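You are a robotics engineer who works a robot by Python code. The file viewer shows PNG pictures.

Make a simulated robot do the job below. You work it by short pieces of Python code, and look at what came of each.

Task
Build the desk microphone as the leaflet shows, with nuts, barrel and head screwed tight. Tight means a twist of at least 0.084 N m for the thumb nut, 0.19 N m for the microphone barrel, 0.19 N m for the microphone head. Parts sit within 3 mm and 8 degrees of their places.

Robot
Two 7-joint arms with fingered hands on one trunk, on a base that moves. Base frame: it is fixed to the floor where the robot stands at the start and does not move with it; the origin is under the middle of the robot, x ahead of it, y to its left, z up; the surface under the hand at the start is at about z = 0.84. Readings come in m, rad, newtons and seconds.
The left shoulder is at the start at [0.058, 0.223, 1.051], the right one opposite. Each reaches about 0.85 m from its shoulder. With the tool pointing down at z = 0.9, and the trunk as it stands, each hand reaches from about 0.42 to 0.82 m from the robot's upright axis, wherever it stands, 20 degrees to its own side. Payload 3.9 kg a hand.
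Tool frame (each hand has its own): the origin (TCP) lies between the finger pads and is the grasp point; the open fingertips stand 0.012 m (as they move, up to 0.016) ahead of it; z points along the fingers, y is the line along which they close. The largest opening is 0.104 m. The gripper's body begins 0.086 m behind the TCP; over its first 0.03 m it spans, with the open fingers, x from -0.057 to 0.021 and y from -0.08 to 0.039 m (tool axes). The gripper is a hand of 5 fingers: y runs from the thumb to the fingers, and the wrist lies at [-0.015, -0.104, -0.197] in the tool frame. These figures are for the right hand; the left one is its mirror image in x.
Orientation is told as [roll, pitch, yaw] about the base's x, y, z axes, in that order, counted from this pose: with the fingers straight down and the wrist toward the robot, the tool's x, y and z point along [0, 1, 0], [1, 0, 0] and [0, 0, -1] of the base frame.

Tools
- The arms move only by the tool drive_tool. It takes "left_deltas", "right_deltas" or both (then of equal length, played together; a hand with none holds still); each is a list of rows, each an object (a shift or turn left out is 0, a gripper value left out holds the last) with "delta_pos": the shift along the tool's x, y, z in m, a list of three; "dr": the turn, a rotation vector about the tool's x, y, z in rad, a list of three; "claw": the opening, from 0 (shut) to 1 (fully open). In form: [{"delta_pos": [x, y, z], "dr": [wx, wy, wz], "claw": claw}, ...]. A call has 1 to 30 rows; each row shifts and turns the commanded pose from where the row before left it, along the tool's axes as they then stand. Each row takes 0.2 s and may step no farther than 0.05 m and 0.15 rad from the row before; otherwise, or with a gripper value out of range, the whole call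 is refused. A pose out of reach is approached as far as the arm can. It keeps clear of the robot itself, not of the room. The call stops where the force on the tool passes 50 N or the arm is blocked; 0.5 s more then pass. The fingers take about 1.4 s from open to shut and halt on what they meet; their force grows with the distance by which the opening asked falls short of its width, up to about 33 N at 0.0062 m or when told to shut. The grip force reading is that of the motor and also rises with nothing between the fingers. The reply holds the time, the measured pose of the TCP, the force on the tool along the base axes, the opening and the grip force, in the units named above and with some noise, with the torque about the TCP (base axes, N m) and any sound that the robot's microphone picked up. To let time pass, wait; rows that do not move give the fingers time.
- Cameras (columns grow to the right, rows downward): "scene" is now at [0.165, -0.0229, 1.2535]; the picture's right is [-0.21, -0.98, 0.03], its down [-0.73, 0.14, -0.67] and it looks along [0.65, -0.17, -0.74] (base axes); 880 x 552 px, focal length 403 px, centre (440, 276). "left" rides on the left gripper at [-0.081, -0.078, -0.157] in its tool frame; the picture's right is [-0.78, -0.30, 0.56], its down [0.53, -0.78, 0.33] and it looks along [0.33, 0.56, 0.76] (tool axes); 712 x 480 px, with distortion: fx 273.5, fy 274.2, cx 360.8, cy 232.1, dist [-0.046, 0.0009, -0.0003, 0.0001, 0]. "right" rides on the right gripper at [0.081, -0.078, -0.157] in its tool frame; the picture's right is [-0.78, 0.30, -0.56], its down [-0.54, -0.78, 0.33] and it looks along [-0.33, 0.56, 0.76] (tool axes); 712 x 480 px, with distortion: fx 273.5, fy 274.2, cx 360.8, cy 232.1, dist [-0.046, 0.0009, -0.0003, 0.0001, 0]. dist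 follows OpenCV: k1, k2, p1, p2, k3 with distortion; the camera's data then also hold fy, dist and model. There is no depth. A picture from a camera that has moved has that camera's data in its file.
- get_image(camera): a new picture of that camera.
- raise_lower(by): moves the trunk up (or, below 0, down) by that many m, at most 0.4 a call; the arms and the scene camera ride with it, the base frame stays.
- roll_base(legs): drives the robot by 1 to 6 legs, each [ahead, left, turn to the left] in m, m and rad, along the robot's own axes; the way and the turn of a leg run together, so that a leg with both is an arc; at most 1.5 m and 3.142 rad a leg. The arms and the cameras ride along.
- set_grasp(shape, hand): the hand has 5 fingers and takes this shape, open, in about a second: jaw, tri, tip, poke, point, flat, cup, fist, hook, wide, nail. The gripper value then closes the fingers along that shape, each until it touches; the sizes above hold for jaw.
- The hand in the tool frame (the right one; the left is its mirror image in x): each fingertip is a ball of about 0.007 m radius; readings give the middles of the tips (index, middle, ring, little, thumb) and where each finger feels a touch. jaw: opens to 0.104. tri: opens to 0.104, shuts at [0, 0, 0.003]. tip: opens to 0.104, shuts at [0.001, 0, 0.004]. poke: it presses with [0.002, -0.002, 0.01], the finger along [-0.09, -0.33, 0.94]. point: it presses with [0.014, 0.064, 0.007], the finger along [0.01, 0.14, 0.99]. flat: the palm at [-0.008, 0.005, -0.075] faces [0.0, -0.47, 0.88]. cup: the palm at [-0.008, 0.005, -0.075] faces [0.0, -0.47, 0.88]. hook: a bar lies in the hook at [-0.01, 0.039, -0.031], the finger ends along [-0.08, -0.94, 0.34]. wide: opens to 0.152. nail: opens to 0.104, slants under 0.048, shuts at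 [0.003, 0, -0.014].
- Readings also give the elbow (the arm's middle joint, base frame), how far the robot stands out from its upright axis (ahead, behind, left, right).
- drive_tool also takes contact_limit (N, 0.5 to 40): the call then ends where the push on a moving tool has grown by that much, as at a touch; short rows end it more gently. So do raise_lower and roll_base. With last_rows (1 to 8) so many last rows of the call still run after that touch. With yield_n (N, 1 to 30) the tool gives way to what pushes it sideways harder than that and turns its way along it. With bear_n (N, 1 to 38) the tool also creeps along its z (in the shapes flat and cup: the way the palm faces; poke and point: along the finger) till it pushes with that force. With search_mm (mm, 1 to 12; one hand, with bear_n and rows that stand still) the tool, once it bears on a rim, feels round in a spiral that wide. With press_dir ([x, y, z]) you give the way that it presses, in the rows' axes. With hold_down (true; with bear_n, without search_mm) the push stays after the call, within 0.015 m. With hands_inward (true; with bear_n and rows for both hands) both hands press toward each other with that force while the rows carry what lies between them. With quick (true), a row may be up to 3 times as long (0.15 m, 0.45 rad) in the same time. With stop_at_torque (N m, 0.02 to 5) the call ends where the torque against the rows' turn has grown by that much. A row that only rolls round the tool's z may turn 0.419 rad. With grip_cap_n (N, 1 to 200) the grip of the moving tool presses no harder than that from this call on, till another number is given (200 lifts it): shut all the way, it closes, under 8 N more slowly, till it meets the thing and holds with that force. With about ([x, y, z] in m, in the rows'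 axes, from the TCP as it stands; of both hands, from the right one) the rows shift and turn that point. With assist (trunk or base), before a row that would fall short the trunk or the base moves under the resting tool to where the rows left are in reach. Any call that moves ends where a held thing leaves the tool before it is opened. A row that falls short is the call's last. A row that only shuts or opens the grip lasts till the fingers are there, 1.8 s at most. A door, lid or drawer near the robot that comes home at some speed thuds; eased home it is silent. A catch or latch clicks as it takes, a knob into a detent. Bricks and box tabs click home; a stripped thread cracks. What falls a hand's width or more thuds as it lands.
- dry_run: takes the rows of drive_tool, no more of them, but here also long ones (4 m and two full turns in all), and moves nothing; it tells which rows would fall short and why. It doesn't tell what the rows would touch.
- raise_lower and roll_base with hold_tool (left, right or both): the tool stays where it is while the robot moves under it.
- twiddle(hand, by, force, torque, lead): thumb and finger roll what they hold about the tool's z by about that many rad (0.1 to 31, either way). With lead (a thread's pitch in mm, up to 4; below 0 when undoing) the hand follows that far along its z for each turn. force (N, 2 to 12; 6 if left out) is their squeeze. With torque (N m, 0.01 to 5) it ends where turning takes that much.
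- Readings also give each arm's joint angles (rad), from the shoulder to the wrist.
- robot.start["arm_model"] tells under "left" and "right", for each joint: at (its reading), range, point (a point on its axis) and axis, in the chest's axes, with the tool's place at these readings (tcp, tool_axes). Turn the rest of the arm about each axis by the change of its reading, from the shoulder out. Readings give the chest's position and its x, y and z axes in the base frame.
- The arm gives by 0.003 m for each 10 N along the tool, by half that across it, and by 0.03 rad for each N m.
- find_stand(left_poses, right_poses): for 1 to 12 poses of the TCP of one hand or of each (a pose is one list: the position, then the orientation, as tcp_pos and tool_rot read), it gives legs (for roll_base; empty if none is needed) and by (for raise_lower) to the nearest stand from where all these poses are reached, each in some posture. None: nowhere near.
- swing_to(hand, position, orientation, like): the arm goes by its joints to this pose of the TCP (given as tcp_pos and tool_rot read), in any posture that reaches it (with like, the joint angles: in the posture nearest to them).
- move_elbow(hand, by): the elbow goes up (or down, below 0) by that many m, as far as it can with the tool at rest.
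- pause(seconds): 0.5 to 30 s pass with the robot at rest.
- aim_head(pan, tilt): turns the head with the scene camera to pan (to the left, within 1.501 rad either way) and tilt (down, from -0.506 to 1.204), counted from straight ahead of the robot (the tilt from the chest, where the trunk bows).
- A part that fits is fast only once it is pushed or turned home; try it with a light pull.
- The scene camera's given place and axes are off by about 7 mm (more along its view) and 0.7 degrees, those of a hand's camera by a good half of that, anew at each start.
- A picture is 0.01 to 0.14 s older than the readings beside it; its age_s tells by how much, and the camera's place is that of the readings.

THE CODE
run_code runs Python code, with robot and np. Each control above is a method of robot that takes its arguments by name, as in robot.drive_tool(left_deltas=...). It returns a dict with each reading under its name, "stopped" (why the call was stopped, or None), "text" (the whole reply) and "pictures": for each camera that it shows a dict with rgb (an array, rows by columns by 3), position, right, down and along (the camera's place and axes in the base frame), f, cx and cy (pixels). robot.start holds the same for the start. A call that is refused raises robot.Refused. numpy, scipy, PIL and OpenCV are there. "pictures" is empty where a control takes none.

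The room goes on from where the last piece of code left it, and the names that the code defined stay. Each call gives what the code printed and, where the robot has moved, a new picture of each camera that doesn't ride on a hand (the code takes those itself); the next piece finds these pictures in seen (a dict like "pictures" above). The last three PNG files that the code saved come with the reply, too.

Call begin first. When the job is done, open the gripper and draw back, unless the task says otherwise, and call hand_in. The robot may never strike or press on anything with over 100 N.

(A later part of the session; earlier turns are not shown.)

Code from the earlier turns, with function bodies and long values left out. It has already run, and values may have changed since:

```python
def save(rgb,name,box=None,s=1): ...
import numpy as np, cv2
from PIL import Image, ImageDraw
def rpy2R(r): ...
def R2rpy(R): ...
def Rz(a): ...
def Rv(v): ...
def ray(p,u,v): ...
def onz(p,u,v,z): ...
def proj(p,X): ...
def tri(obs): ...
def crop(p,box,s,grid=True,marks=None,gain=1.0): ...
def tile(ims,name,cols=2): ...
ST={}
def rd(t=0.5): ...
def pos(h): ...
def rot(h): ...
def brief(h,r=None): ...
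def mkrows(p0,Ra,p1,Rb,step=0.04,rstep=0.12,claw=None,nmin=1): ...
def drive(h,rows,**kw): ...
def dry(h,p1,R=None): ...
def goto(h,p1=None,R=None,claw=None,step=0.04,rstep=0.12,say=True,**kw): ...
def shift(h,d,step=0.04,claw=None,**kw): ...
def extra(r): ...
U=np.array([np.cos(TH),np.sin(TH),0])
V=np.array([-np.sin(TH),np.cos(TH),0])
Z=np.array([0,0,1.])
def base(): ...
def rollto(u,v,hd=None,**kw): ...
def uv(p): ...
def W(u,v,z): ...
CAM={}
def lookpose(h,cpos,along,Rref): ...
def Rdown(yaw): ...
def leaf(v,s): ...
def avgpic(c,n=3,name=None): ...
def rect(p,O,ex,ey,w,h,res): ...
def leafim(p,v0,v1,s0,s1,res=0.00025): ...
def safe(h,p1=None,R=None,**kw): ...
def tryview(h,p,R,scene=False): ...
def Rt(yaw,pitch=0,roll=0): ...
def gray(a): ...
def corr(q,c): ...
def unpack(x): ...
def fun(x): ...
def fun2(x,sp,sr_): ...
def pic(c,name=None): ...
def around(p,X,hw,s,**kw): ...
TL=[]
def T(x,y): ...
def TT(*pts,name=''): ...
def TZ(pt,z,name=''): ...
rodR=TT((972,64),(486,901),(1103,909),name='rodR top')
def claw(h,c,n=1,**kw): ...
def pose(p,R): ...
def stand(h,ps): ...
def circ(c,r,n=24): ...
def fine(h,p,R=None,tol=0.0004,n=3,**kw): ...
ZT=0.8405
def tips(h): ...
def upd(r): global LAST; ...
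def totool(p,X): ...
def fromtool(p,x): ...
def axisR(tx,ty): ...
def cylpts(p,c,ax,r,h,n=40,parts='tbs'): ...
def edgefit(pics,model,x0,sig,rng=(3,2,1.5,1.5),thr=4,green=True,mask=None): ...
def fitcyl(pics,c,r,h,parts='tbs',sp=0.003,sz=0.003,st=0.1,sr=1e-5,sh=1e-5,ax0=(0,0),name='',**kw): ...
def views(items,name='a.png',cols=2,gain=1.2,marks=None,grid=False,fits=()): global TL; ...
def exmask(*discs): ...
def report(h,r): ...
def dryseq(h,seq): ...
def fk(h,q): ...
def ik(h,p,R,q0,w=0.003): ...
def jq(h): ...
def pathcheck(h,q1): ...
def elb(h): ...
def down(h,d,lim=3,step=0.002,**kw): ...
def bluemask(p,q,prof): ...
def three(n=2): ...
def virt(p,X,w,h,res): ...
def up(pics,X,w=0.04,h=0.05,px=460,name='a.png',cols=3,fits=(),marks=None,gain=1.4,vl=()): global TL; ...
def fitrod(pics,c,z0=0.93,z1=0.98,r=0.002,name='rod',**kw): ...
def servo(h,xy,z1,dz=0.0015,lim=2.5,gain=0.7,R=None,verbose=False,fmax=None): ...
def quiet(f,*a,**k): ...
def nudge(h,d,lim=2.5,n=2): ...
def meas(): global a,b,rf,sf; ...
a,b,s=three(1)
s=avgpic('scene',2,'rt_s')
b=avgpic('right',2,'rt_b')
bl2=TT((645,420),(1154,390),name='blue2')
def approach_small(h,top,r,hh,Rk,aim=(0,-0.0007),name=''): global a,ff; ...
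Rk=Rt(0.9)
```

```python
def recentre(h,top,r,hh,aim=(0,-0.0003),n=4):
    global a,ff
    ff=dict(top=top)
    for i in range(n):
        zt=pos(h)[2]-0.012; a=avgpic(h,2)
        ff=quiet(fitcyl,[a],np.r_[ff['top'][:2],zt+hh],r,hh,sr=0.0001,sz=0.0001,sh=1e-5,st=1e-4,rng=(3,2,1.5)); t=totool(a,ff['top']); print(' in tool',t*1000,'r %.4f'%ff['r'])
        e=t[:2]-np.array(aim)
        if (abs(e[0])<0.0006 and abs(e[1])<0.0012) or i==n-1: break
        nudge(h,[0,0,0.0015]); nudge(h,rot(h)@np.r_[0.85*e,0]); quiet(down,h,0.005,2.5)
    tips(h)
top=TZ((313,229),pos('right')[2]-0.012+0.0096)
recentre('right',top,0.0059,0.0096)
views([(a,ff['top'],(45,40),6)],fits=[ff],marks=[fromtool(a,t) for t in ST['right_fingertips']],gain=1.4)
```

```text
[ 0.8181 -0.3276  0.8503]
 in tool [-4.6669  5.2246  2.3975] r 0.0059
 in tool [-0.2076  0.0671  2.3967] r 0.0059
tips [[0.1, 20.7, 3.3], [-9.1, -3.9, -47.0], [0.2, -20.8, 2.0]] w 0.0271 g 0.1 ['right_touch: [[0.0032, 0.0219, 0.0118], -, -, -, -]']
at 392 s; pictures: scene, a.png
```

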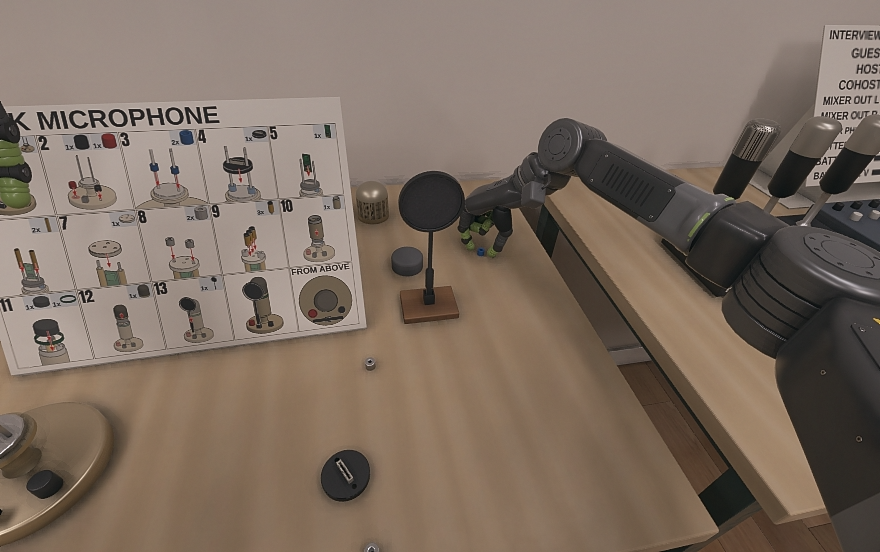

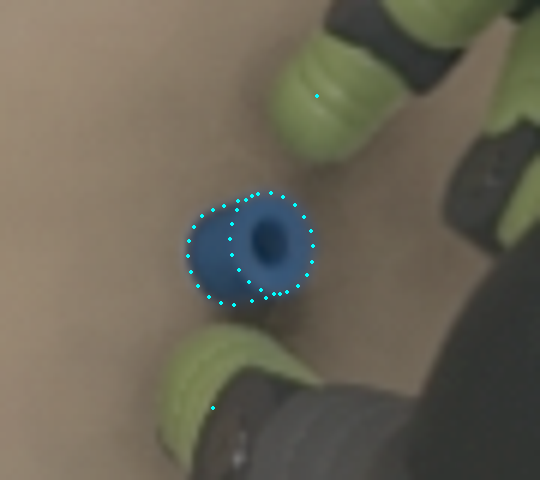

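```python
r=drive('right',[{'claw':0.0}],grip_cap_n=6,bear_n=2); report('right',r); tips('right')
shift('right',[0,0,0.024],step=0.006); print(ST['stopped']); rd(2); tips('right'); c=avgpic('right',2)
f3=fitcyl([c],fromtool(c,[-0.0005,0.0,0.0024]),0.0059,0.0096,sr=0.0001,sz=0.0003,st=0.1,name='blue',green=True,mask=bluemask); print(totool(c,f3['top']),totool(c,f3['bot']))
views([(c,fromtool(c,[0,0,0.005]),(25,20),10)],gain=1.6,fits=[f3])
```

```text
None []
at [ 0.8193 -0.327   0.8523] rpy [-0.002  0.     0.482] F [-0.3 -1.1  2.3] w 0.0077 g 5.8
tips [[2.1, 10.0, 4.3], [-7.9, -4.1, -52.1], [0.0, -10.6, 3.3]] w 0.0077 g 5.8 ['right_touch: [[0.0035, 0.0077, 0.0059], -, -, -, [0.0032, -0.0059, 0.0033]]']
None
tips [[1.5, 10.4, 4.1], [-8.2, -4.8, -53.7], [-0.3, -11.7, 2.6]] w 0.006 g 2.9 ['right_touch: [[0.0032, 0.0051, 0.0039], -, -, -, [0.0021, -0.008, 0.0036]]']
blue top [ 0.8203 -0.3256  0.873 ] bot [ 0.8171 -0.3268  0.8641] lean(u,v) deg [19.5  7.4] r 0.0059 h 0.0096 {'n': [40], 'inl': 30, 'med': 0.22}
[0.0012 0.0024 0.0024] [ 0.0029 -0.0006  0.0113]
at 397 s; pictures: scene, a.png
```

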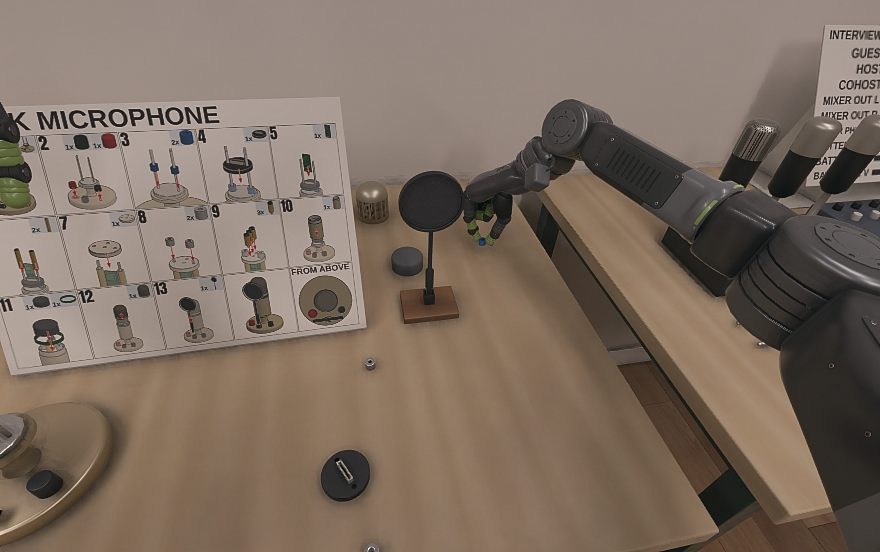

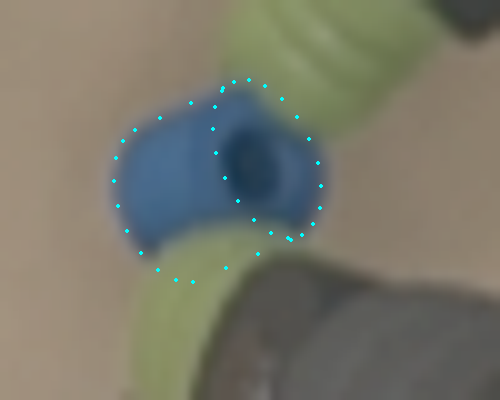

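```python
down('right',0.028,2,step=0.002)
claw('right',0.24); rd()
shift('right',[0,0,0.04],step=0.008); 
upd(robot.set_grasp(shape='nail',hand='right')); claw('right',0.22); rd(); tips('right')
a=avgpic('right',2); s=avgpic('scene',2)
c=np.r_[ff['top'][:2],0.85]
views([(a,c+[0,0,0.02],(60,50),5),(s,c+[0,0,0.03],(40,33),7.5)],gain=1.4,marks=[c]+[fromtool(a,t) for t in ST['right_fingertips']])
```

```text
down: [ 0.8198 -0.3269  0.853 ] F [0.4 0.2 0.6] w 0.0066 stop: stopped in row 14 (right hand): the force on the tool change []
tips [[1.9, 18.8, -12.8], [-8.4, -4.3, -46.4], [2.3, -18.3, -15.4]] w 0.0231 g 0.0 []
at 408 s; pictures: scene, a.png
```

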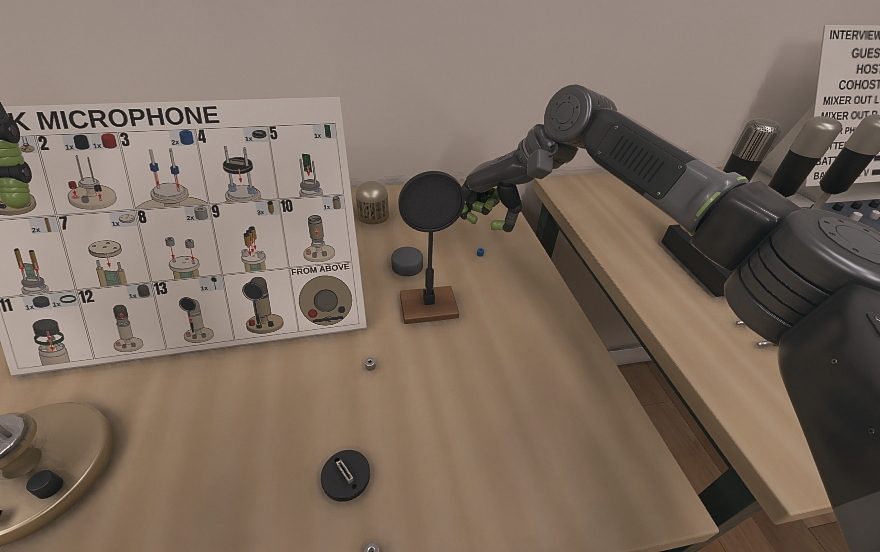

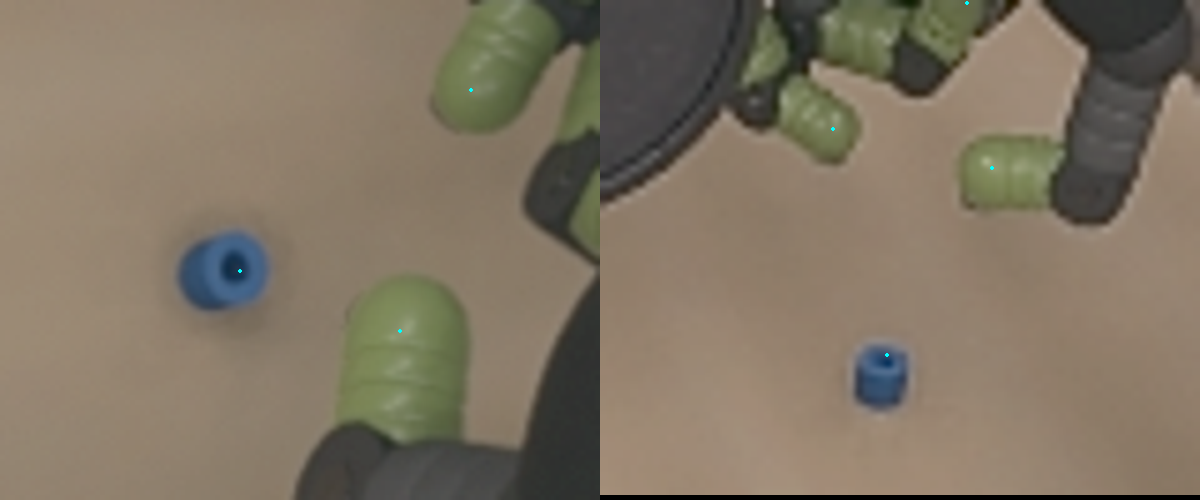

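```python
top=TZ((235,266),ZT+0.0096)
NA=np.array([0.0022,0.0,0])
goto('right',np.r_[top[:2],0.845]-Rk@NA,Rk,step=0.008,contact_limit=3,say=False)
down('right',0.014,2.5); tips('right')
def recentre(h,top,r,hh,aim=(0,-0.0003),n=4,zo=0.012):
    global a,ff
    ff=dict(top=top)
    for i in range(n):
        zt=pos(h)[2]-zo; a=avgpic(h,2)
        ff=quiet(fitcyl,[a],np.r_[ff['top'][:2],zt+hh],r,hh,sr=0.0001,sz=0.0001,sh=1e-5,st=1e-4,rng=(3,2,1.5)); t=totool(a,ff['top']); print(' in tool',t*1000,'r %.4f'%ff['r'])
        e=t[:2]-np.array(aim)
        if (abs(e[0])<0.0006 and abs(e[1])<0.0012) or i==n-1: break
        nudge(h,[0,0,0.0015]); nudge(h,rot(h)@np.r_[0.85*e,0]); quiet(down,h,0.005,2.5)
    tips(h)
recentre('right',top,0.0059,0.0096,aim=(0.002,0),zo=pos('right')[2]-ZT)
s=avgpic('scene',2)
views([(a,ff['top'],(45,40),6),(s,ff['top'],(27,24),10)],fits=[ff],marks=[fromtool(a,t) for t in ST['right_fingertips']],gain=1.4)
```

```text
[ 0.8187 -0.326   0.8501]
down: [ 0.8203 -0.3275  0.833 ] F [ 0.6 -0.1  1.6] w 0.0227 stop: stopped in row 7 (right hand): the force on the tool changed []
tips [[1.7, 18.5, -14.0], [-8.4, -4.3, -46.4], [2.3, -18.3, -15.4]] w 0.0227 g 0.3 ['right_touch: [[0.006, 0.0139, -0.0057], -, -, -, -]']
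 in tool [  1.0503   0.4854 -17.1023] r 0.0060
 in tool [  1.3955   0.6026 -17.1032] r 0.0060
 in tool [  3.0854  -1.4879 -17.1044] r 0.0059
 in tool [  2.6226  -0.3846 -17.0949] r 0.0058
tips [[1.9, 19.7, -13.9], [-8.4, -4.3, -46.4], [2.3, -18.3, -15.4]] w 0.0234 g 0.1 ['right_touch: [[0.0063, 0.0149, -0.0067], -, -, -, -]']
at 426 s; pictures: scene, a.png
```

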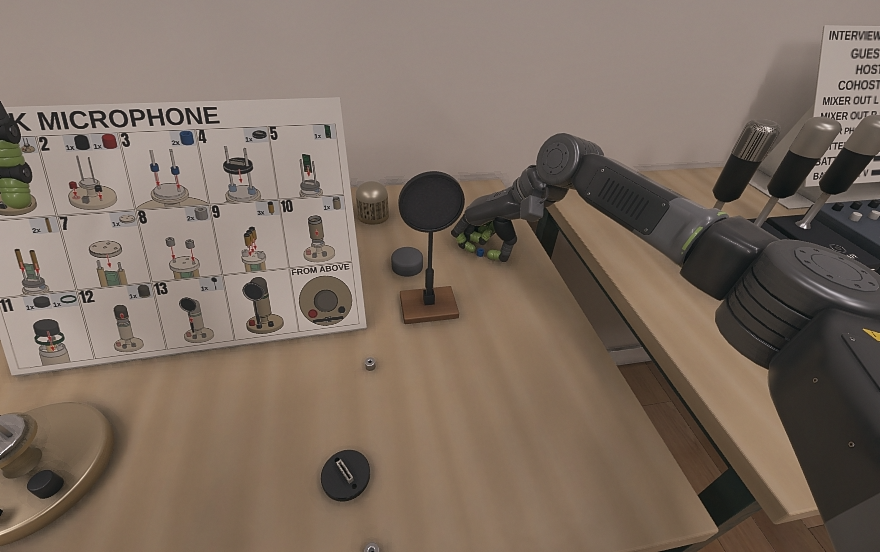

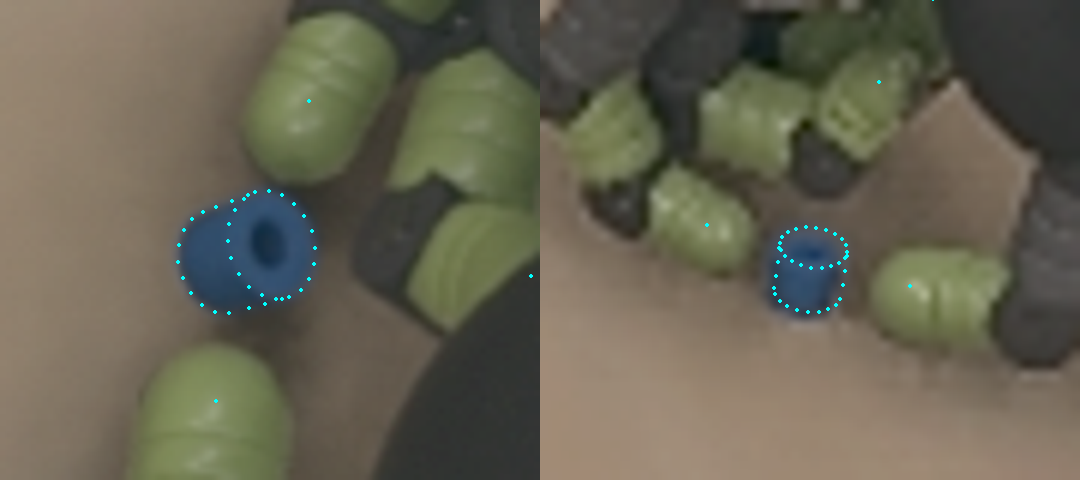

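```python
r=drive('right',[{}]*3,bear_n=3); r=drive('right',[{'claw':0.0}],grip_cap_n=5,bear_n=3); report('right',r); tips('right')
shift('right',[0,0,0.024],step=0.006); print(ST['stopped']); rd(2); tips('right'); c=avgpic('right',2); s=avgpic('scene',2)
f3=fitcyl([c],fromtool(c,[0.003,0.0,-0.0158]),0.0059,0.0096,sr=0.0001,sz=0.0003,st=0.1,name='blue',green=True,mask=bluemask); print(totool(c,f3['top']),totool(c,f3['bot']))
views([(c,f3['top'],(25,20),10),(s,f3['top'],(20,16),12.5)],gain=1.6,fits=[f3])
```

```text
None []
at [ 0.8191 -0.3296  0.8328] rpy [ 0.    -0.002  0.482] F [1.  1.1 3. ] w 0.0076 g 4.9
tips [[4.5, 10.2, -14.3], [-9.3, -3.4, -56.3], [3.7, -12.9, -15.2]] w 0.0076 g 4.9 ['right_touch: [[0.0041, 0.0082, -0.0096], -, -, -, [0.0037, -0.0075, -0.016]]']
None
tips [[4.2, 8.7, -13.8], [-8.5, -3.1, -57.2], [3.7, -12.9, -15.2]] w 0.0071 g 4.7 ['right_touch: [[0.0032, 0.0039, -0.0124], -, -, -, [0.0043, -0.0062, -0.0149]]']
blue top [ 0.8178 -0.3268  0.8718] bot [ 0.8172 -0.3275  0.8623] lean(u,v) deg [3.4 4.2] r 0.0060 h 0.0096 {'n': [30], 'inl': 29, 'med': 0.04}
[ 0.0027  0.0021 -0.0158] [ 0.0027  0.0012 -0.0063]
at 432 s; pictures: scene, a.png
```

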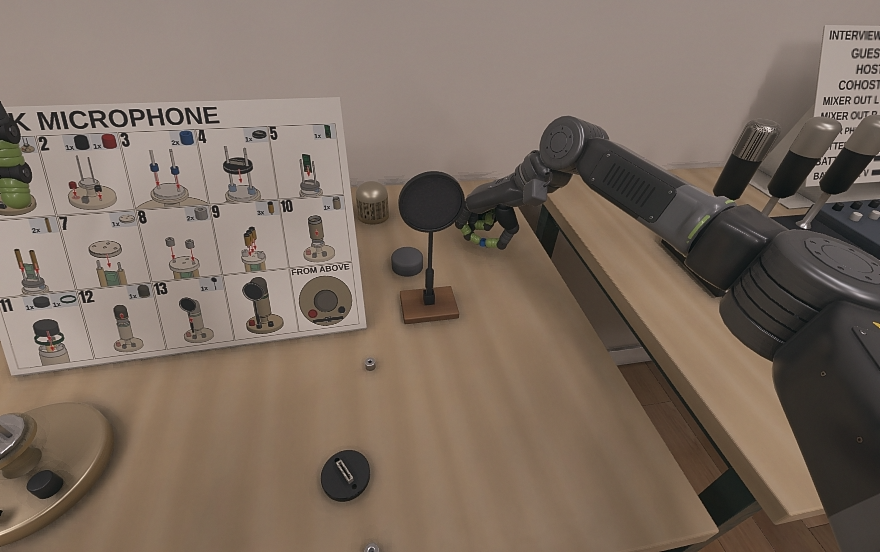

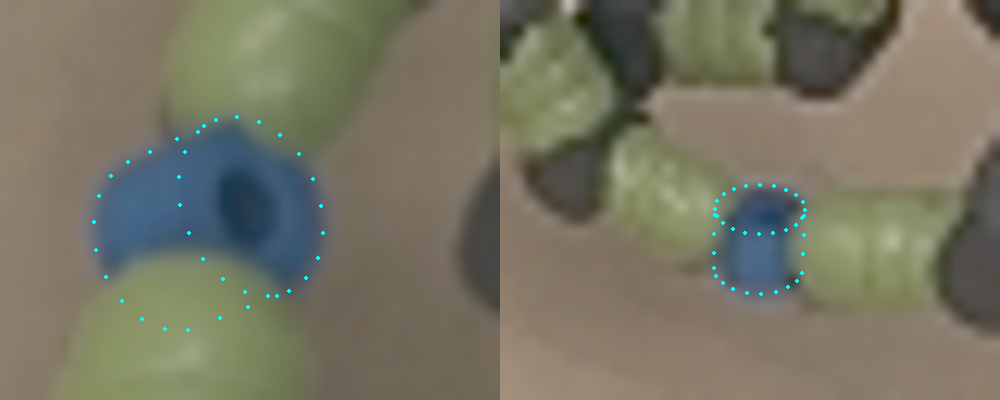

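```python
stop_,sbot_=totool(c,f3['top']),totool(c,f3['bot'])
def upright(R,axt):
    """turn R a little so that the tool-frame axis axt points straight up"""
    a_=R@axt/np.linalg.norm(axt); k=np.cross(a_,Z); return Rv(k/max(np.linalg.norm(k),1e-9)*np.arcsin(min(1,np.linalg.norm(k))))@R
safe('right',np.r_[pos('right')[:2],1.0],step=0.015,say=False)
safe('right',W(0.70,-0.38,1.09),step=0.02,say=False)
safe('right',W(0.60,-0.33,1.08),Rt(0.3),step=0.02,rstep=0.06); tips('right')
upd(robot.set_grasp(shape='fist',hand='left'))
rollto(0.03,-0.12); rollto(0.03,0.217); upd(robot.aim_head(pan=0,tilt=0.5)); tips('right')
OBSL=(W(0.615,0.334,0.945),Rt(-1.3,-0.35))
safe('left',W(0.55,0.434,1.05),OBSL[1]); safe('left',*OBSL,step=0.02); elb('left')
Rk=upright(Rt(0.25),stop_-sbot_)
safe('right',np.r_[rodR[:2],1.04]-Rk@sbot_,Rk,step=0.015,rstep=0.06)
fine('right',rodR+[0,0,0.010]-Rk@sbot_,Rk,step=0.008,tol=0.001,n=2,contact_limit=3); tips('right')
a,b,s=three()
rf=fitrod([a,b],rodR,0.945,0.975,rng=(4,3,2,1.5))
sf=fitcyl([a,b],fromtool(b,stop_),0.0059,0.0096,sr=0.0001,sz=0.002,st=0.1,name='blue',mask=bluemask,rng=(4,3,2,1.5))
print('offset',uv(sf['bot']-rf['top']))
up([b,a,s],rodR+[0,0,0.002],0.04,0.05,fits=[rf,sf],vl=[rf['top']])
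```

```text
R t=435 p [ 0.6183 -0.6298  1.0002] rpy [0.    0.    0.484] F [0.3, 0.8, 0.2] T [-0.01, -0.01, 0.0] w 0.0071 g 5.7 | stop: None
  off by 0.0059 m 0.002 rad
R t=440 p [ 0.4126 -0.5461  1.0791] rpy [-0.001 -0.002 -0.114] F [-0.8, 0.3, 0.0] T [-0.01, 0.01, -0.02] w 0.0071 g 5.0 | stop: None
tips [[4.2, 8.7, -13.8], [-8.5, -3.1, -57.2], [3.7, -12.9, -15.2]] w 0.0071 g 5.0 ['right_touch: [[0.0036, 0.0037, -0.0126], -, -, -, [0.0046, -0.0071, -0.0148]]', "right joints allow a turn about the tool's z of: [2.618, -2.269]"]
base uv [ 0.026 -0.119 -0.417] None ['right_touch: [[0.0034, 0.0042, -0.0129], -, -, -, [0.004, -0.007, -0.0148]]']
base uv [ 0.0327  0.2092 -0.418 ] None ['right_touch: [[0.0025, 0.0042, -0.0128], -, -, -, [0.0038, -0.0078, -0.0148]]']
tips [[4.2, 8.7, -13.8], [-8.5, -3.1, -57.2], [3.7, -12.9, -15.2]] w 0.0071 g 4.7 ['right_touch: [[0.0034, 0.004, -0.0129], -, -, -, [0.0043, -0.007, -0.0156]]']
L t=450 p [0.6764 0.1725 1.0508] rpy [ 0.    -0.351 -1.722] F [0.6, -0.1, 0.1] T [-0.03, -0.01, 0.0] w 0.0961 g 0.0 | stop: None
L t=452 p [0.6985 0.0559 0.9436] rpy [-0.005 -0.348 -1.711] F [-0.5, -0.5, 0.4] T [0.01, -0.03, 0.0] w 0.0961 g 0.0 | stop: None
elbow [0.3343 0.6484 1.0172] [ 1.552  0.764 -1.147  1.424  2.042 -1.075 -0.766]
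R t=455 p [ 0.5746 -0.0385  1.0332] rpy [ 0.001 -0.094 -0.168] F [0.0, -0.1, -0.6] T [0.04, 0.0, -0.04] w 0.007 g 4.9 | stop: None
R t=459 p [ 0.5748 -0.0414  0.9979] rpy [-0.008 -0.1   -0.164] F [0.7, -0.1, -0.3] T [0.0, 0.01, -0.01] w 0.0067 g 5.3 | stop: None
tips [[4.2, 8.7, -13.8], [-8.5, -3.1, -57.2], [4.2, -13.4, -15.0]] w 0.0067 g 5.3 ['right_touch: [[0.0025, 0.0035, -0.014], -, -, -, [0.0039, -0.007, -0.0148]]']
rod [0.5425 0.1987 0.994 ] r 0.0019 {'n': [40, 40], 'inl': 80, 'med': 0.04}
blue top [0.5385 0.1967 1.013 ] bot [0.5393 0.1986 1.0036] lean(u,v) deg [ -4.9 -11.7] r 0.0059 h 0.0096 {'n': [22, 29], 'inl': 39, 'med': 0.21}
offset [-0.0032 -0.0001  0.0096]
at 459 s; pictures: scene, a.png
```

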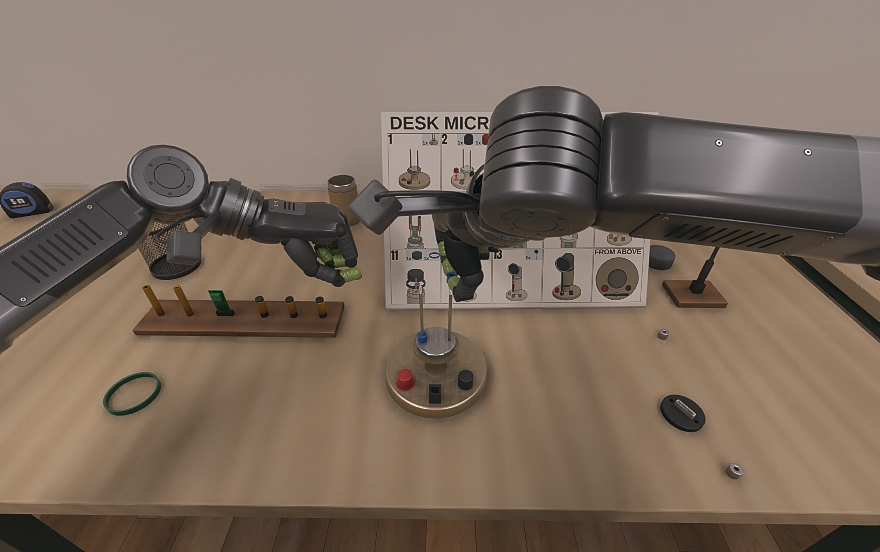

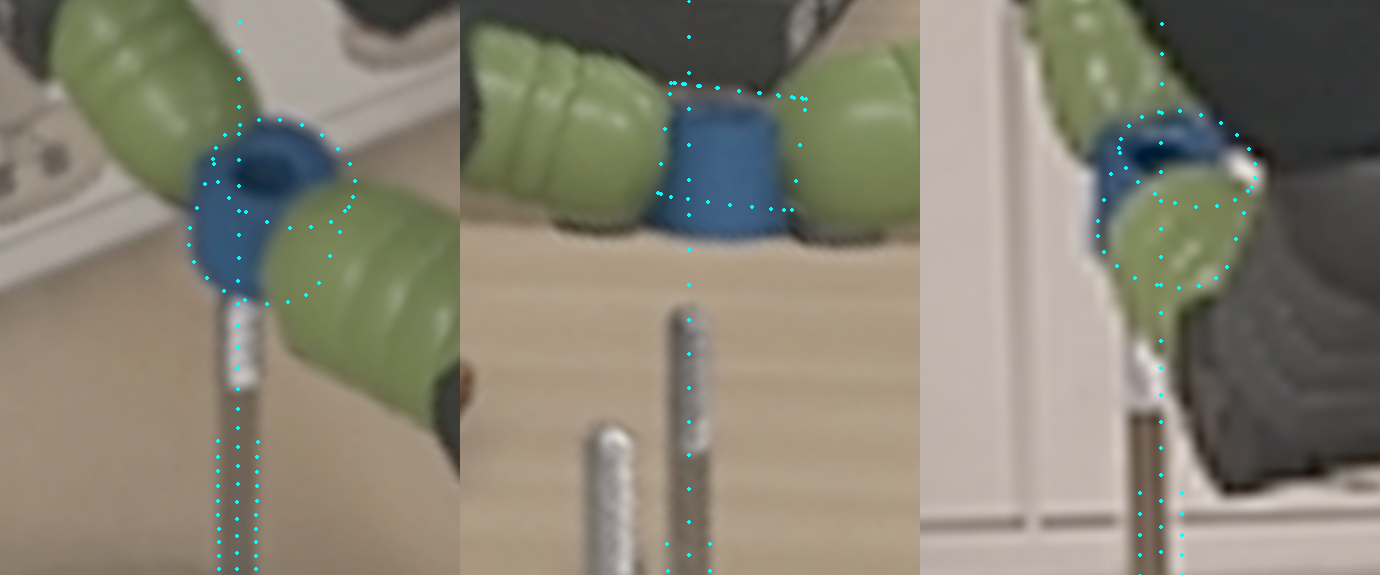

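```python
def lat(p,X):
    d=np.array(X)-p['position']; r=np.cross(d,Z); return r/np.linalg.norm(r)
def combine(ps,X,es):
    A=np.array([lat(p,X)[:2] for p in ps]); return np.r_[np.linalg.lstsq(A,np.array(es),rcond=None)[0],0]
def onplane(pt,X):
    """tile point -> 3D point at the range of X"""
    o,d=ray(*T(*pt)); al=(X-o)/np.linalg.norm(X-o); return o+d*((X-o)@al)/(d@al)
class Track:
    def __init__(s,h,o,own_top,obs_top,r,hh,rod,mask,zr=(0.945,0.975),parts='tbs',st=0.08,green=True):
        s.h=h; s.o=o; s.tool=own_top; s.obs=obs_top; s.r=r; s.hh=hh; s.rod=np.array(rod); s.mask=mask; s.zr=zr; s.last=pos(h); s.parts=parts; s.st=st; s.green=green; s.ax=[(0,0),(0,0)]
    def meas(s,say=True):
        s.P=[avgpic(s.h,1),avgpic(s.o,1)]; g=[fromtool(s.P[0],s.tool),s.obs+pos(s.h)-s.last]; s.last=pos(s.h)
        s.F=[quiet(fitcyl,[p],c,s.r,s.hh,parts=s.parts,sr=0.0001,sp=0.0015,sz=0.0015,st=s.st,mask=s.mask,green=s.green,ax0=ax,rng=(3,2,1.5,1.5) if i else (2,1.5,1.5)) for i,(p,c,ax) in enumerate(zip(s.P,g,s.ax))]
        s.obs=s.F[1]['top']
        s.Rd=[quiet(fitrod,[p],s.rod,*s.zr,rng=(3,2,1.5,1.5)) for p in s.P]
        s.ob=combine(s.P,s.rod,[(f['bot']-r['top'])@lat(p,s.rod) for p,f,r in zip(s.P,s.F,s.Rd)])
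        s.ot=combine(s.P,s.rod,[(f['top']-r['top'])@lat(p,s.rod) for p,f,r in zip(s.P,s.F,s.Rd)])
        s.zb=s.F[1]['bot'][2]
        if say: print('bot',(uv(s.ob)[:2]*1000).round(1),'top',(uv(s.ot)[:2]*1000).round(1),'zb %.4f'%s.zb,'tcp',(uv(pos(s.h))*1000).round(1),'F',uv(np.array(ST[s.h+'_mean force'])).round(1),'w',ST[s.h+'_grip_width'])
    def show(s,X=None,w=0.04,h=0.045,px=460):
        X=s.rod+[0,0,0.002] if X is None else X; ims=[]; TLL=[]
        for k,(p,f,r) in enumerate(zip(s.P,s.F,s.Rd)):
            up([p],X,w,h,px,name='t.png',fits=[f,r],vl=[r['top']]); ims.append(Image.open('t.png').copy()); t=TL[0]; t[3]=(k*ims[0].width,0,ims[0].width,ims[0].height); TLL.append(t)
        import os; os.remove('t.png'); TL[:]=TLL; tile(ims,'a.png',2)
tk=Track('right','left',stop_,onplane((724,112),rodR+[0,0,0.018]),0.0059,0.0096,rodR-0.0005*V,bluemask)
tk.meas(); tk.show()
```

```text
bot [-1.9  0. ] top [-2.2 -1.4] zb 1.0061 tcp [542.1 195.5 997.9] F [-0.2 -0.1 -0.2] w 0.0067
at 459 s; pictures: a.png
```

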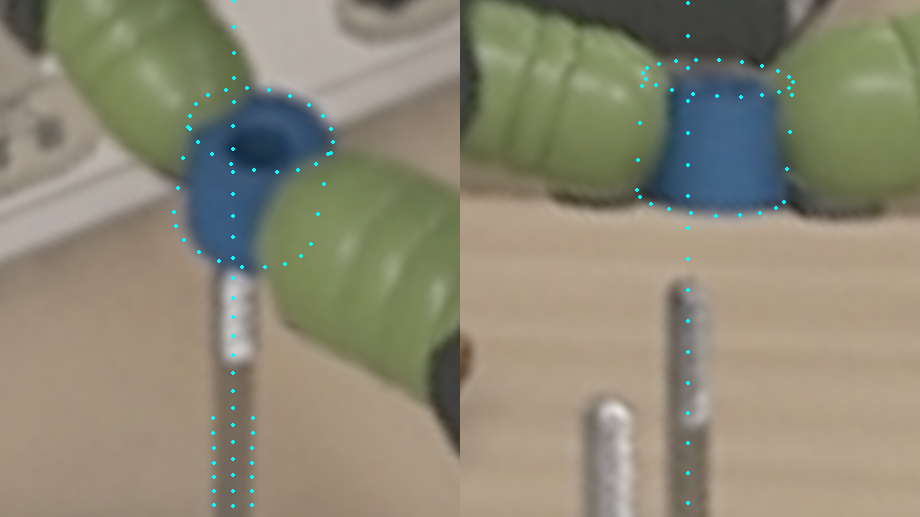

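```python
p0=tk.P[0]; own=totool(p0,onplane((263,143),fromtool(p0,stop_))); print(own)
tk=Track('right','left',own,onplane((724,86),rodR+[0,0,0.018]),0.0059,0.0096,rodR-0.0005*V,bluemask,st=0.03)
tk.meas()
def align(tk,tol=0.0005,n=6,key='ob',gain=0.65):
    for i in range(n):
        o=getattr(tk,key)
        if np.linalg.norm(o)<tol: break
        nudge(tk.h,-gain*o); tk.meas()
align(tk); tk.show()
```

```text
[ 0.0024 -0.0003 -0.0147]
bot [-1.2 -1.6] top [-2.  -1.3] zb 1.0111 tcp [542.1 195.5 997.9] F [-0.2 -0.1 -0.2] w 0.0067
bot [-0.5 -1.6] top [-1.5 -1.2] zb 1.0131 tcp [543.7 197.6 998. ] F [ 0.2  0.  -0. ] w 0.0064
bot [-5.   1.9] top [-5.2  1.7] zb 1.0148 tcp [543.2 197.8 998.3] F [-0.1 -0.3 -0.2] w 0.0063
bot [ 0.4 -0.4] top [-0.1 -0.4] zb 1.0148 tcp [547.2 196.9 998.8] F [-0.1 -0.1  0. ] w 0.0063
bot [-1.2  0.5] top [-1.4  0.4] zb 1.0148 tcp [546.8 196.6 998.2] F [-0.1 -0.4  0.2] w 0.0063
bot [-1.6  2.1] top [-1.8  1.9] zb 1.0149 tcp [546.9 197.6 998.1] F [-0.2  0.2  0.2] w 0.0063
bot [ 0.1 -0.6] top [ 0.  -0.8] zb 1.0146 tcp [548.5 195.2 997.5] F [-0.  -0.  -0.2] w 0.0063
at 467 s; pictures: scene, a.png
```

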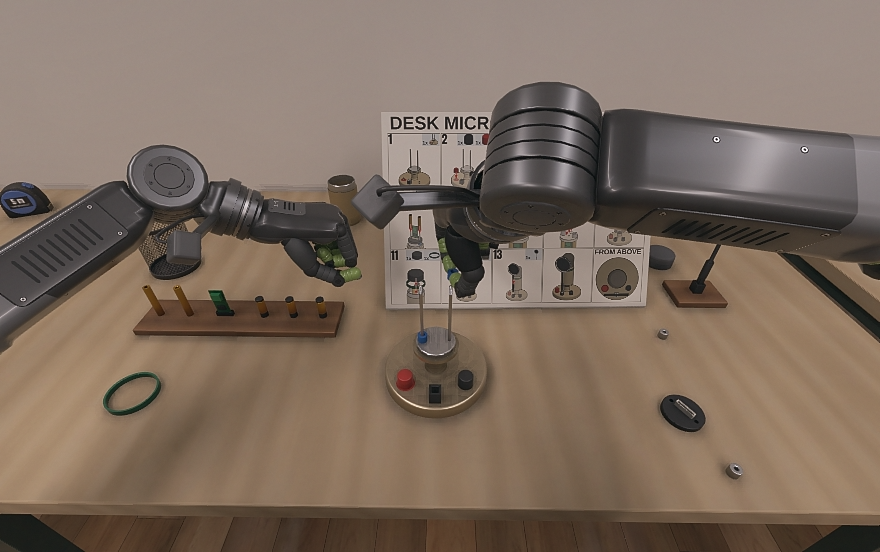

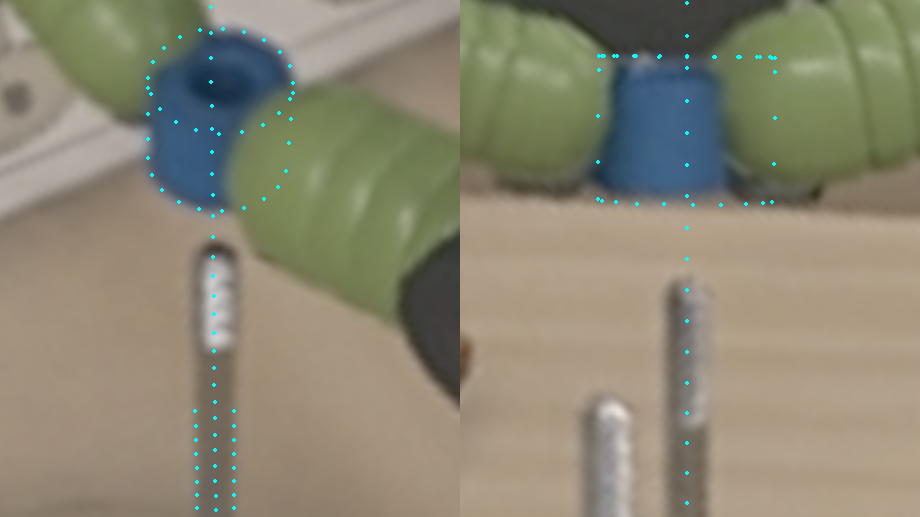

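```python
open('t.py','w').write('''
def rawpx(pt):
    v,x,y=T(*pt)
    if 'src' not in v: return np.array([x,y])
    o,d=ray(v,x,y); return proj(v['src'],o+0.2*d)
def patch(p,c,hw,k=4):
    g=np.arange(-hw*k,hw*k+1)/k; X,Y=np.meshgrid(c[0]+g,c[1]+g)
    return cv2.remap(np.asarray(p['rgb']).astype(np.float32),X.astype(np.float32),Y.astype(np.float32),cv2.INTER_CUBIC)
def follow(tm,p,c,sr=8,k=4):
    hw=(tm.shape[0]-1)//(2*k); m=cv2.matchTemplate(patch(p,c,hw+sr,k),tm,cv2.TM_CCOEFF_NORMED); _,mx,_,(a,b)=cv2.minMaxLoc(m)
    return np.array(c)+(np.array([a,b])-sr*k)/k,mx
def atrange(p,px,X):
    o,d=ray(p,*px); L=np.linalg.norm((X-o)[:2]); return o+d*L/np.linalg.norm(d[:2])
class Trk:
    """cams: list of (picture, patch centre px, half width, anchor px): anchor lies on the part's axis, at its lower end"""
    def __init__(s,h,cams,rod,zr=(0.945,0.975),rr=0.002):
        s.h=h; s.c=[dict(cam=p['cam'],tm=patch(p,c,hw),c=np.array(c,float),d=np.array(an)-np.array(c)) for p,c,hw,an in cams]; s.rod=np.array(rod); s.zr=zr; s.last=pos(h); s.rr=rr
    def target(s,p): return quiet(fitrod,[p],s.rod,*s.zr,r=s.rr,rng=(3,2,1.5,1.5))
    def meas(s,say=True):
        s.P=[avgpic(c['cam'],1) for c in s.c]; es=[]; s.A=[]; s.Rd=[]; q=[]
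        for c,p in zip(s.c,s.P):
            if c['cam']!=s.h: X=atrange(p,c['c'],s.rod); c['c']=proj(p,X+pos(s.h)-s.last)
            c['c'],mx=follow(c['tm'],p,c['c'],5); q.append(round(mx,2))
            r=s.target(p); s.Rd.append(r); A=atrange(p,c['c']+c['d'],s.rod); s.A.append(A); es.append((A-r['top'])@lat(p,s.rod))
        s.last=pos(s.h); s.ob=combine(s.P,s.rod,es); s.zb=s.A[1][2]
        if say: print('off',(uv(s.ob)[:2]*1000).round(1),'zb %.4f'%s.zb,q,'tcp',(uv(pos(s.h))*1000).round(1),'F',uv(np.array(ST[s.h+'_mean force'])).round(1),'w',ST[s.h+'_grip_width'])
    def show(s,X=None,w=0.04,h=0.045,px=460):
        X=s.rod+[0,0,0.002] if X is None else X; ims=[]; TLL=[]
        for k,(p,A,r) in enumerate(zip(s.P,s.A,s.Rd)):
            up([p],X,w,h,px,name='t.png',fits=[r],vl=[r['top']],marks=[A+[0,0,dz] for dz in (0,0.0003,-0.0003)]); ims.append(Image.open('t.png').copy()); t=TL[0]; t[3]=(k*ims[0].width,0,ims[0].width,ims[0].height); TLL.append(t)
        import os; os.remove('t.png'); TL[:]=TLL; tile(ims,'a.png',3)
def lower(tk,zb,dz=0.0015,tol=0.0009,n=14,fmax=1.3,lim=2,gain=0.6):
    for i in range(n):
        d=-dz if np.linalg.norm(tk.ob)<tol else 0
        st=nudge(tk.h,-gain*tk.ob+[0,0,d],lim=lim); tk.meas()
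        if st or tk.zb<zb or ST[tk.h+'_mean force'][2]>fmax: print('end',st and st[:50]); break
''')
exec(open('t.py').read())
P=tk.P
tk=Trk('right',[(P[0],rawpx((218,115)),10,rawpx((219,165))),(P[1],rawpx((663,125)),9,rawpx((664,190)))],rodR-0.0005*V)
tk.meas(); align(tk); tk.show()
```

```text
off [ 2.3 -1.9] zb 1.0022 [1.0, 1.0] tcp [548.5 195.2 997.5] F [-0.  -0.  -0.2] w 0.0063
off [ 1.4 -0.1] zb 1.0019 [0.99, 0.98] tcp [548.3 197.6 997.9] F [-0.  -0.1  0.2] w 0.0063
off [ 0.4 -0.2] zb 1.0017 [0.98, 0.97] tcp [545.9 197.5 997.8] F [-0.1 -0.3  0.2] w 0.0063
off [-0.5  0.6] zb 1.0016 [0.96, 0.97] tcp [546.5 197.4 997.6] F [-0.1  0.3  0.2] w 0.0063
off [-0.5 -0.5] zb 1.0017 [0.97, 0.97] tcp [545.  196.8 997. ] F [ 0.  -0.1  0.2] w 0.0063
off [0.7 0.1] zb 1.0016 [0.98, 0.96] tcp [546.8 197.3 997.6] F [-0.2  0.2 -0.2] w 0.0063
off [0.8 0. ] zb 1.0016 [0.98, 0.96] tcp [546.8 197.2 997.6] F [0.  0.3 0.3] w 0.0063
at 475 s; pictures: scene, a.png
```

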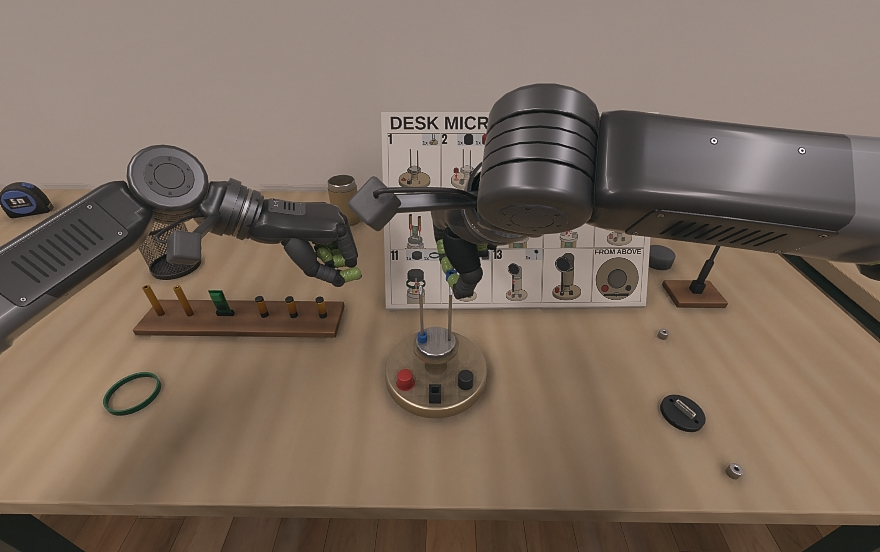

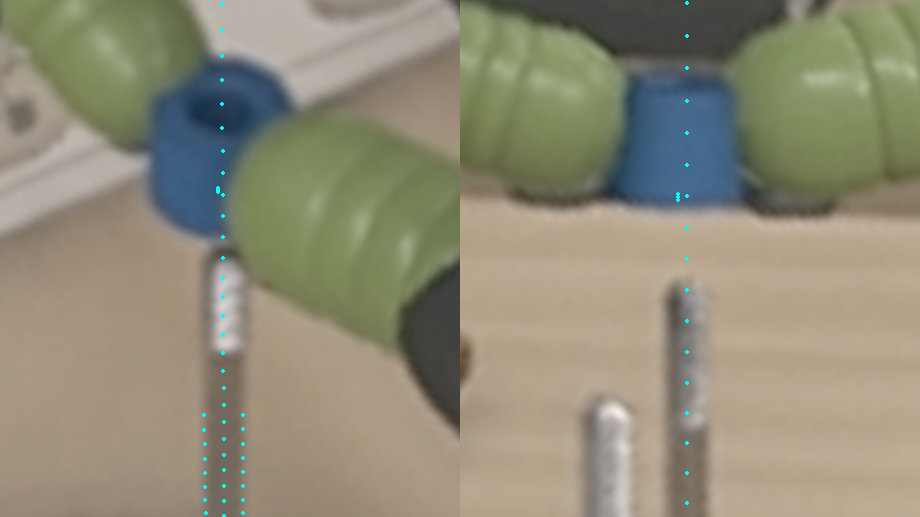

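```python
tk.zr=(0.955,0.98); tk.meas()
lower(tk,0.9885,n=18); tk.show()
```

```text
off [0.7 0.1] zb 1.0016 [0.98, 0.96] tcp [546.8 197.2 997.6] F [0.  0.3 0.3] w 0.0063
off [-0.3  0. ] zb 1.0004 [0.95, 0.87] tcp [545.5 196.2 996.6] F [-0.2  0.8  0.2] w 0.0063
off [ 0.2 -0.1] zb 0.9985 [0.93, 0.69] tcp [545.8 198.2 994.7] F [-0.4 -0.5  0.2] w 0.0063
off [-0.3  0.8] zb 0.9967 [0.91, 0.57] tcp [546.4 198.7 993.1] F [-0.1 -0.3 -0.2] w 0.0063
off [-0.7 -0.8] zb 0.9957 [0.93, 0.48] tcp [545.2 196.  992.4] F [ 0.2 -0.2 -0. ] w 0.0063
off [-0.8  0.1] zb 0.9954 [0.93, 0.43] tcp [545.4 196.6 992.1] F [ 0.2 -0.2 -0.2] w 0.0063
off [-0.9 -0.1] zb 0.9923 [0.92, 0.42] tcp [544.8 196.9 990. ] F [-0.2  0.1 -0.1] w 0.0063
off [-0.5 -0.4] zb 0.9916 [0.94, 0.51] tcp [546.3 197.1 990.3] F [-0.3  0.1 -0.2] w 0.0063
off [-0.4  1.1] zb 0.9913 [0.94, 0.51] tcp [544.7 199.1 988.8] F [ 0.3 -0.1  0. ] w 0.0063
off [0.7 0.6] zb 0.9915 [0.93, 0.47] tcp [547.6 198.5 989.6] F [-0.7 -0.1  0.4] w 0.0063
off [0.7 0.6] zb 0.9915 [0.93, 0.45] tcp [547.6 198.5 989.6] F [-0.3 -0.3  0.1] w 0.0063
off [-0.2 -0.9] zb 0.9913 [0.93, 0.54] tcp [547.2 195.4 989. ] F [0.1 0.2 0.1] w 0.0063
off [-0.2 -0.1] zb 0.9911 [0.94, 0.54] tcp [546.2 197.5 989.5] F [-0.  -0.2 -0.2] w 0.0063
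off [-0.2 -0.3] zb 0.9909 [0.93, 0.6] tcp [545.9 197.1 986.8] F [-0.2  0.5  0.1] w 0.0063
off [-0.4 -0.4] zb 0.9895 [0.94, 0.63] tcp [545.4 197.2 985.8] F [-0.3  0.1  0.3] w 0.0063
off [-0.6  1.3] zb 0.9876 [0.94, 0.59] tcp [544.9 197.6 985. ] F [-0.5 -0.4 -0.1] w 0.0063
end None
at 495 s; pictures: scene, a.png
```

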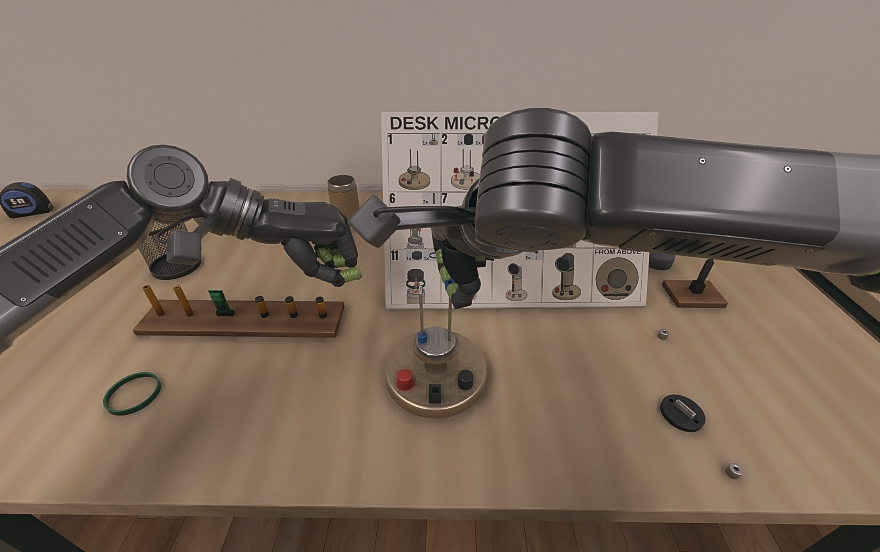

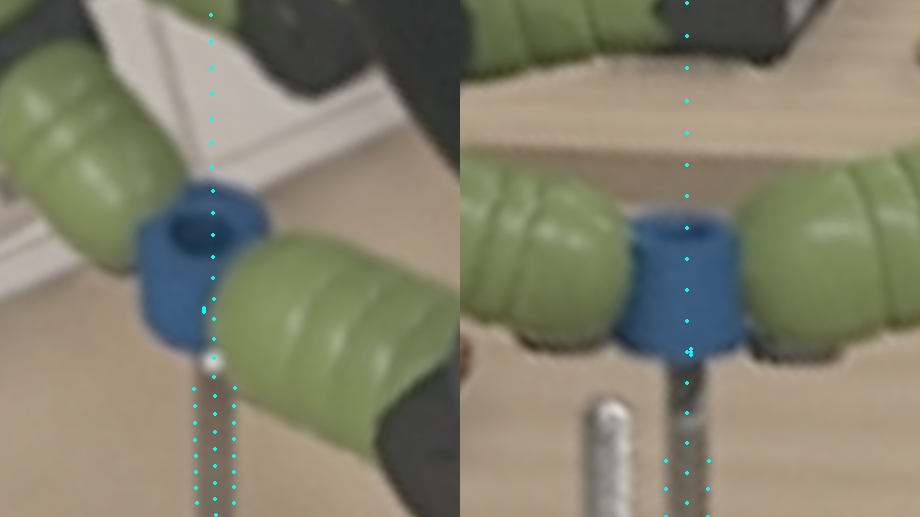

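```python
st=down('right',0.007,2.5,step=0.002)
piv=np.array([0.003,0,-0.012]); pw=pos('right')+rot('right')@piv
Rl=Rt(0.25)@Rv([0,0.42,0])
print(dryseq('right',[(pw-Rl@piv-[0,0,0.003],Rl),(pw-Rl@piv-[0,0,0.07],Rl)]))
if not st:
    goto('right',pw-Rl@piv-[0,0,0.003],Rl,rstep=0.04,contact_limit=3); rd(); tips('right')
    zs=(pos('right')+Rl@piv)[2]; print(zs)
    st=down('right',zs-0.95,3,step=0.004)
    a=avgpic('left',1); s=avgpic('scene',1)
    if not st: st=down('right',(pos('right')+Rl@piv)[2]-0.922,3,step=0.003)
    tips('right'); b=avgpic('left',1)
    up([a,s,b],np.r_[rodR[:2],0.955],0.10,0.11)
```

```text
down: [0.5474 0.1985 0.9798] F [-1.3 -0.2 -0.8] w 0.0063 stop: stopped in row 4 (right hand): the force on the tool changed []
every row is in reach
at 497 s; pictures: scene
```

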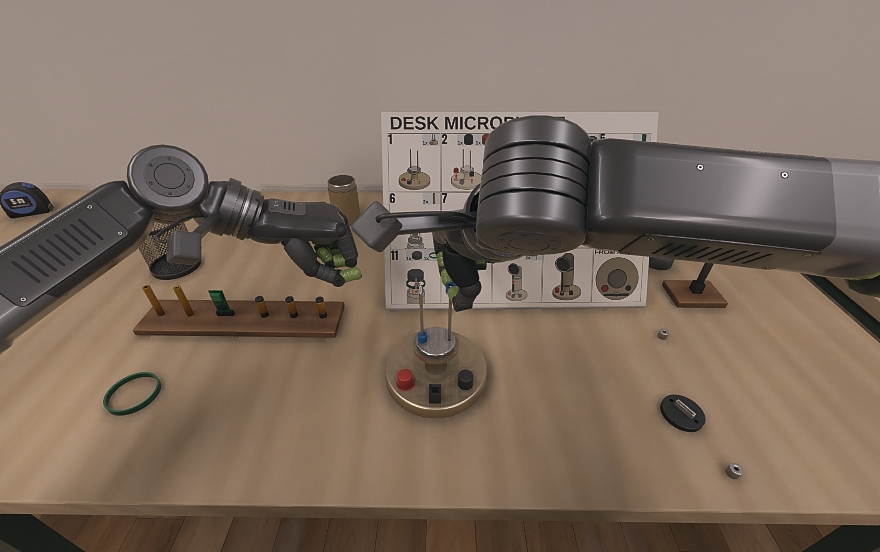

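```python
nudge('right',-0.0013*U-0.0005*V-[0,0,0.002],lim=3); brief('right')
pw=pos('right')+rot('right')@piv
goto('right',pw-Rl@piv-[0,0,0.003],Rl,rstep=0.04,contact_limit=4); st=ST['stopped']; rd(); tips('right')
zs=(pos('right')+rot('right')@piv)[2]; print(zs,uv(np.array(ST['right_mean force'])))
a=avgpic('left',1); s=avgpic('scene',1)
if not st: st=down('right',zs-0.95,4,step=0.004)
if not st: st=down('right',(pos('right')+Rl@piv)[2]-0.920,4,step=0.003)
tips('right'); b=avgpic('left',1)
up([a,s,b],np.r_[rodR[:2],0.955],0.10,0.11)
```

```text
R t=498 p [ 0.5789 -0.0412  0.9786] rpy [-0.008 -0.1   -0.164] F [-0.4, -1.0, 0.0] T [-0.01, 0.02, -0.02] w 0.0064 g 5.5 | stop: None
R t=501 p [ 0.5782 -0.0358  0.9766] rpy [ 0.428  0.002 -0.173] F [-0.2, 1.1, 1.5] T [0.0, -0.01, -0.01] w 0.0065 g 5.0 | stop: None
tips [[4.2, 8.7, -13.8], [-8.5, -3.1, -57.2], [3.8, -13.5, -15.4]] w 0.0065 g 5.1 ['right_touch: [[0.0031, 0.0053, -0.0133], -, -, -, [0.0036, -0.0066, -0.0139]]']
0.9886692750231564 [-0.5511  0.8713  0.18  ]
down: [0.5447 0.2013 0.9366] F [-0.4  1.3  0.7] w 0.0065 stop: None []
down: [0.5426 0.2012 0.9083] F [-0.4  0.7  0.4] w 0.0064 stop: None []
tips [[4.2, 8.7, -13.8], [-8.5, -3.1, -57.2], [3.0, -12.1, -14.8]] w 0.0064 g 4.9 ['right_touch: [[0.0033, 0.0041, -0.0128], -, -, -, [0.0029, -0.0072, -0.0143]]']
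at 507 s; pictures: scene, a.png
```

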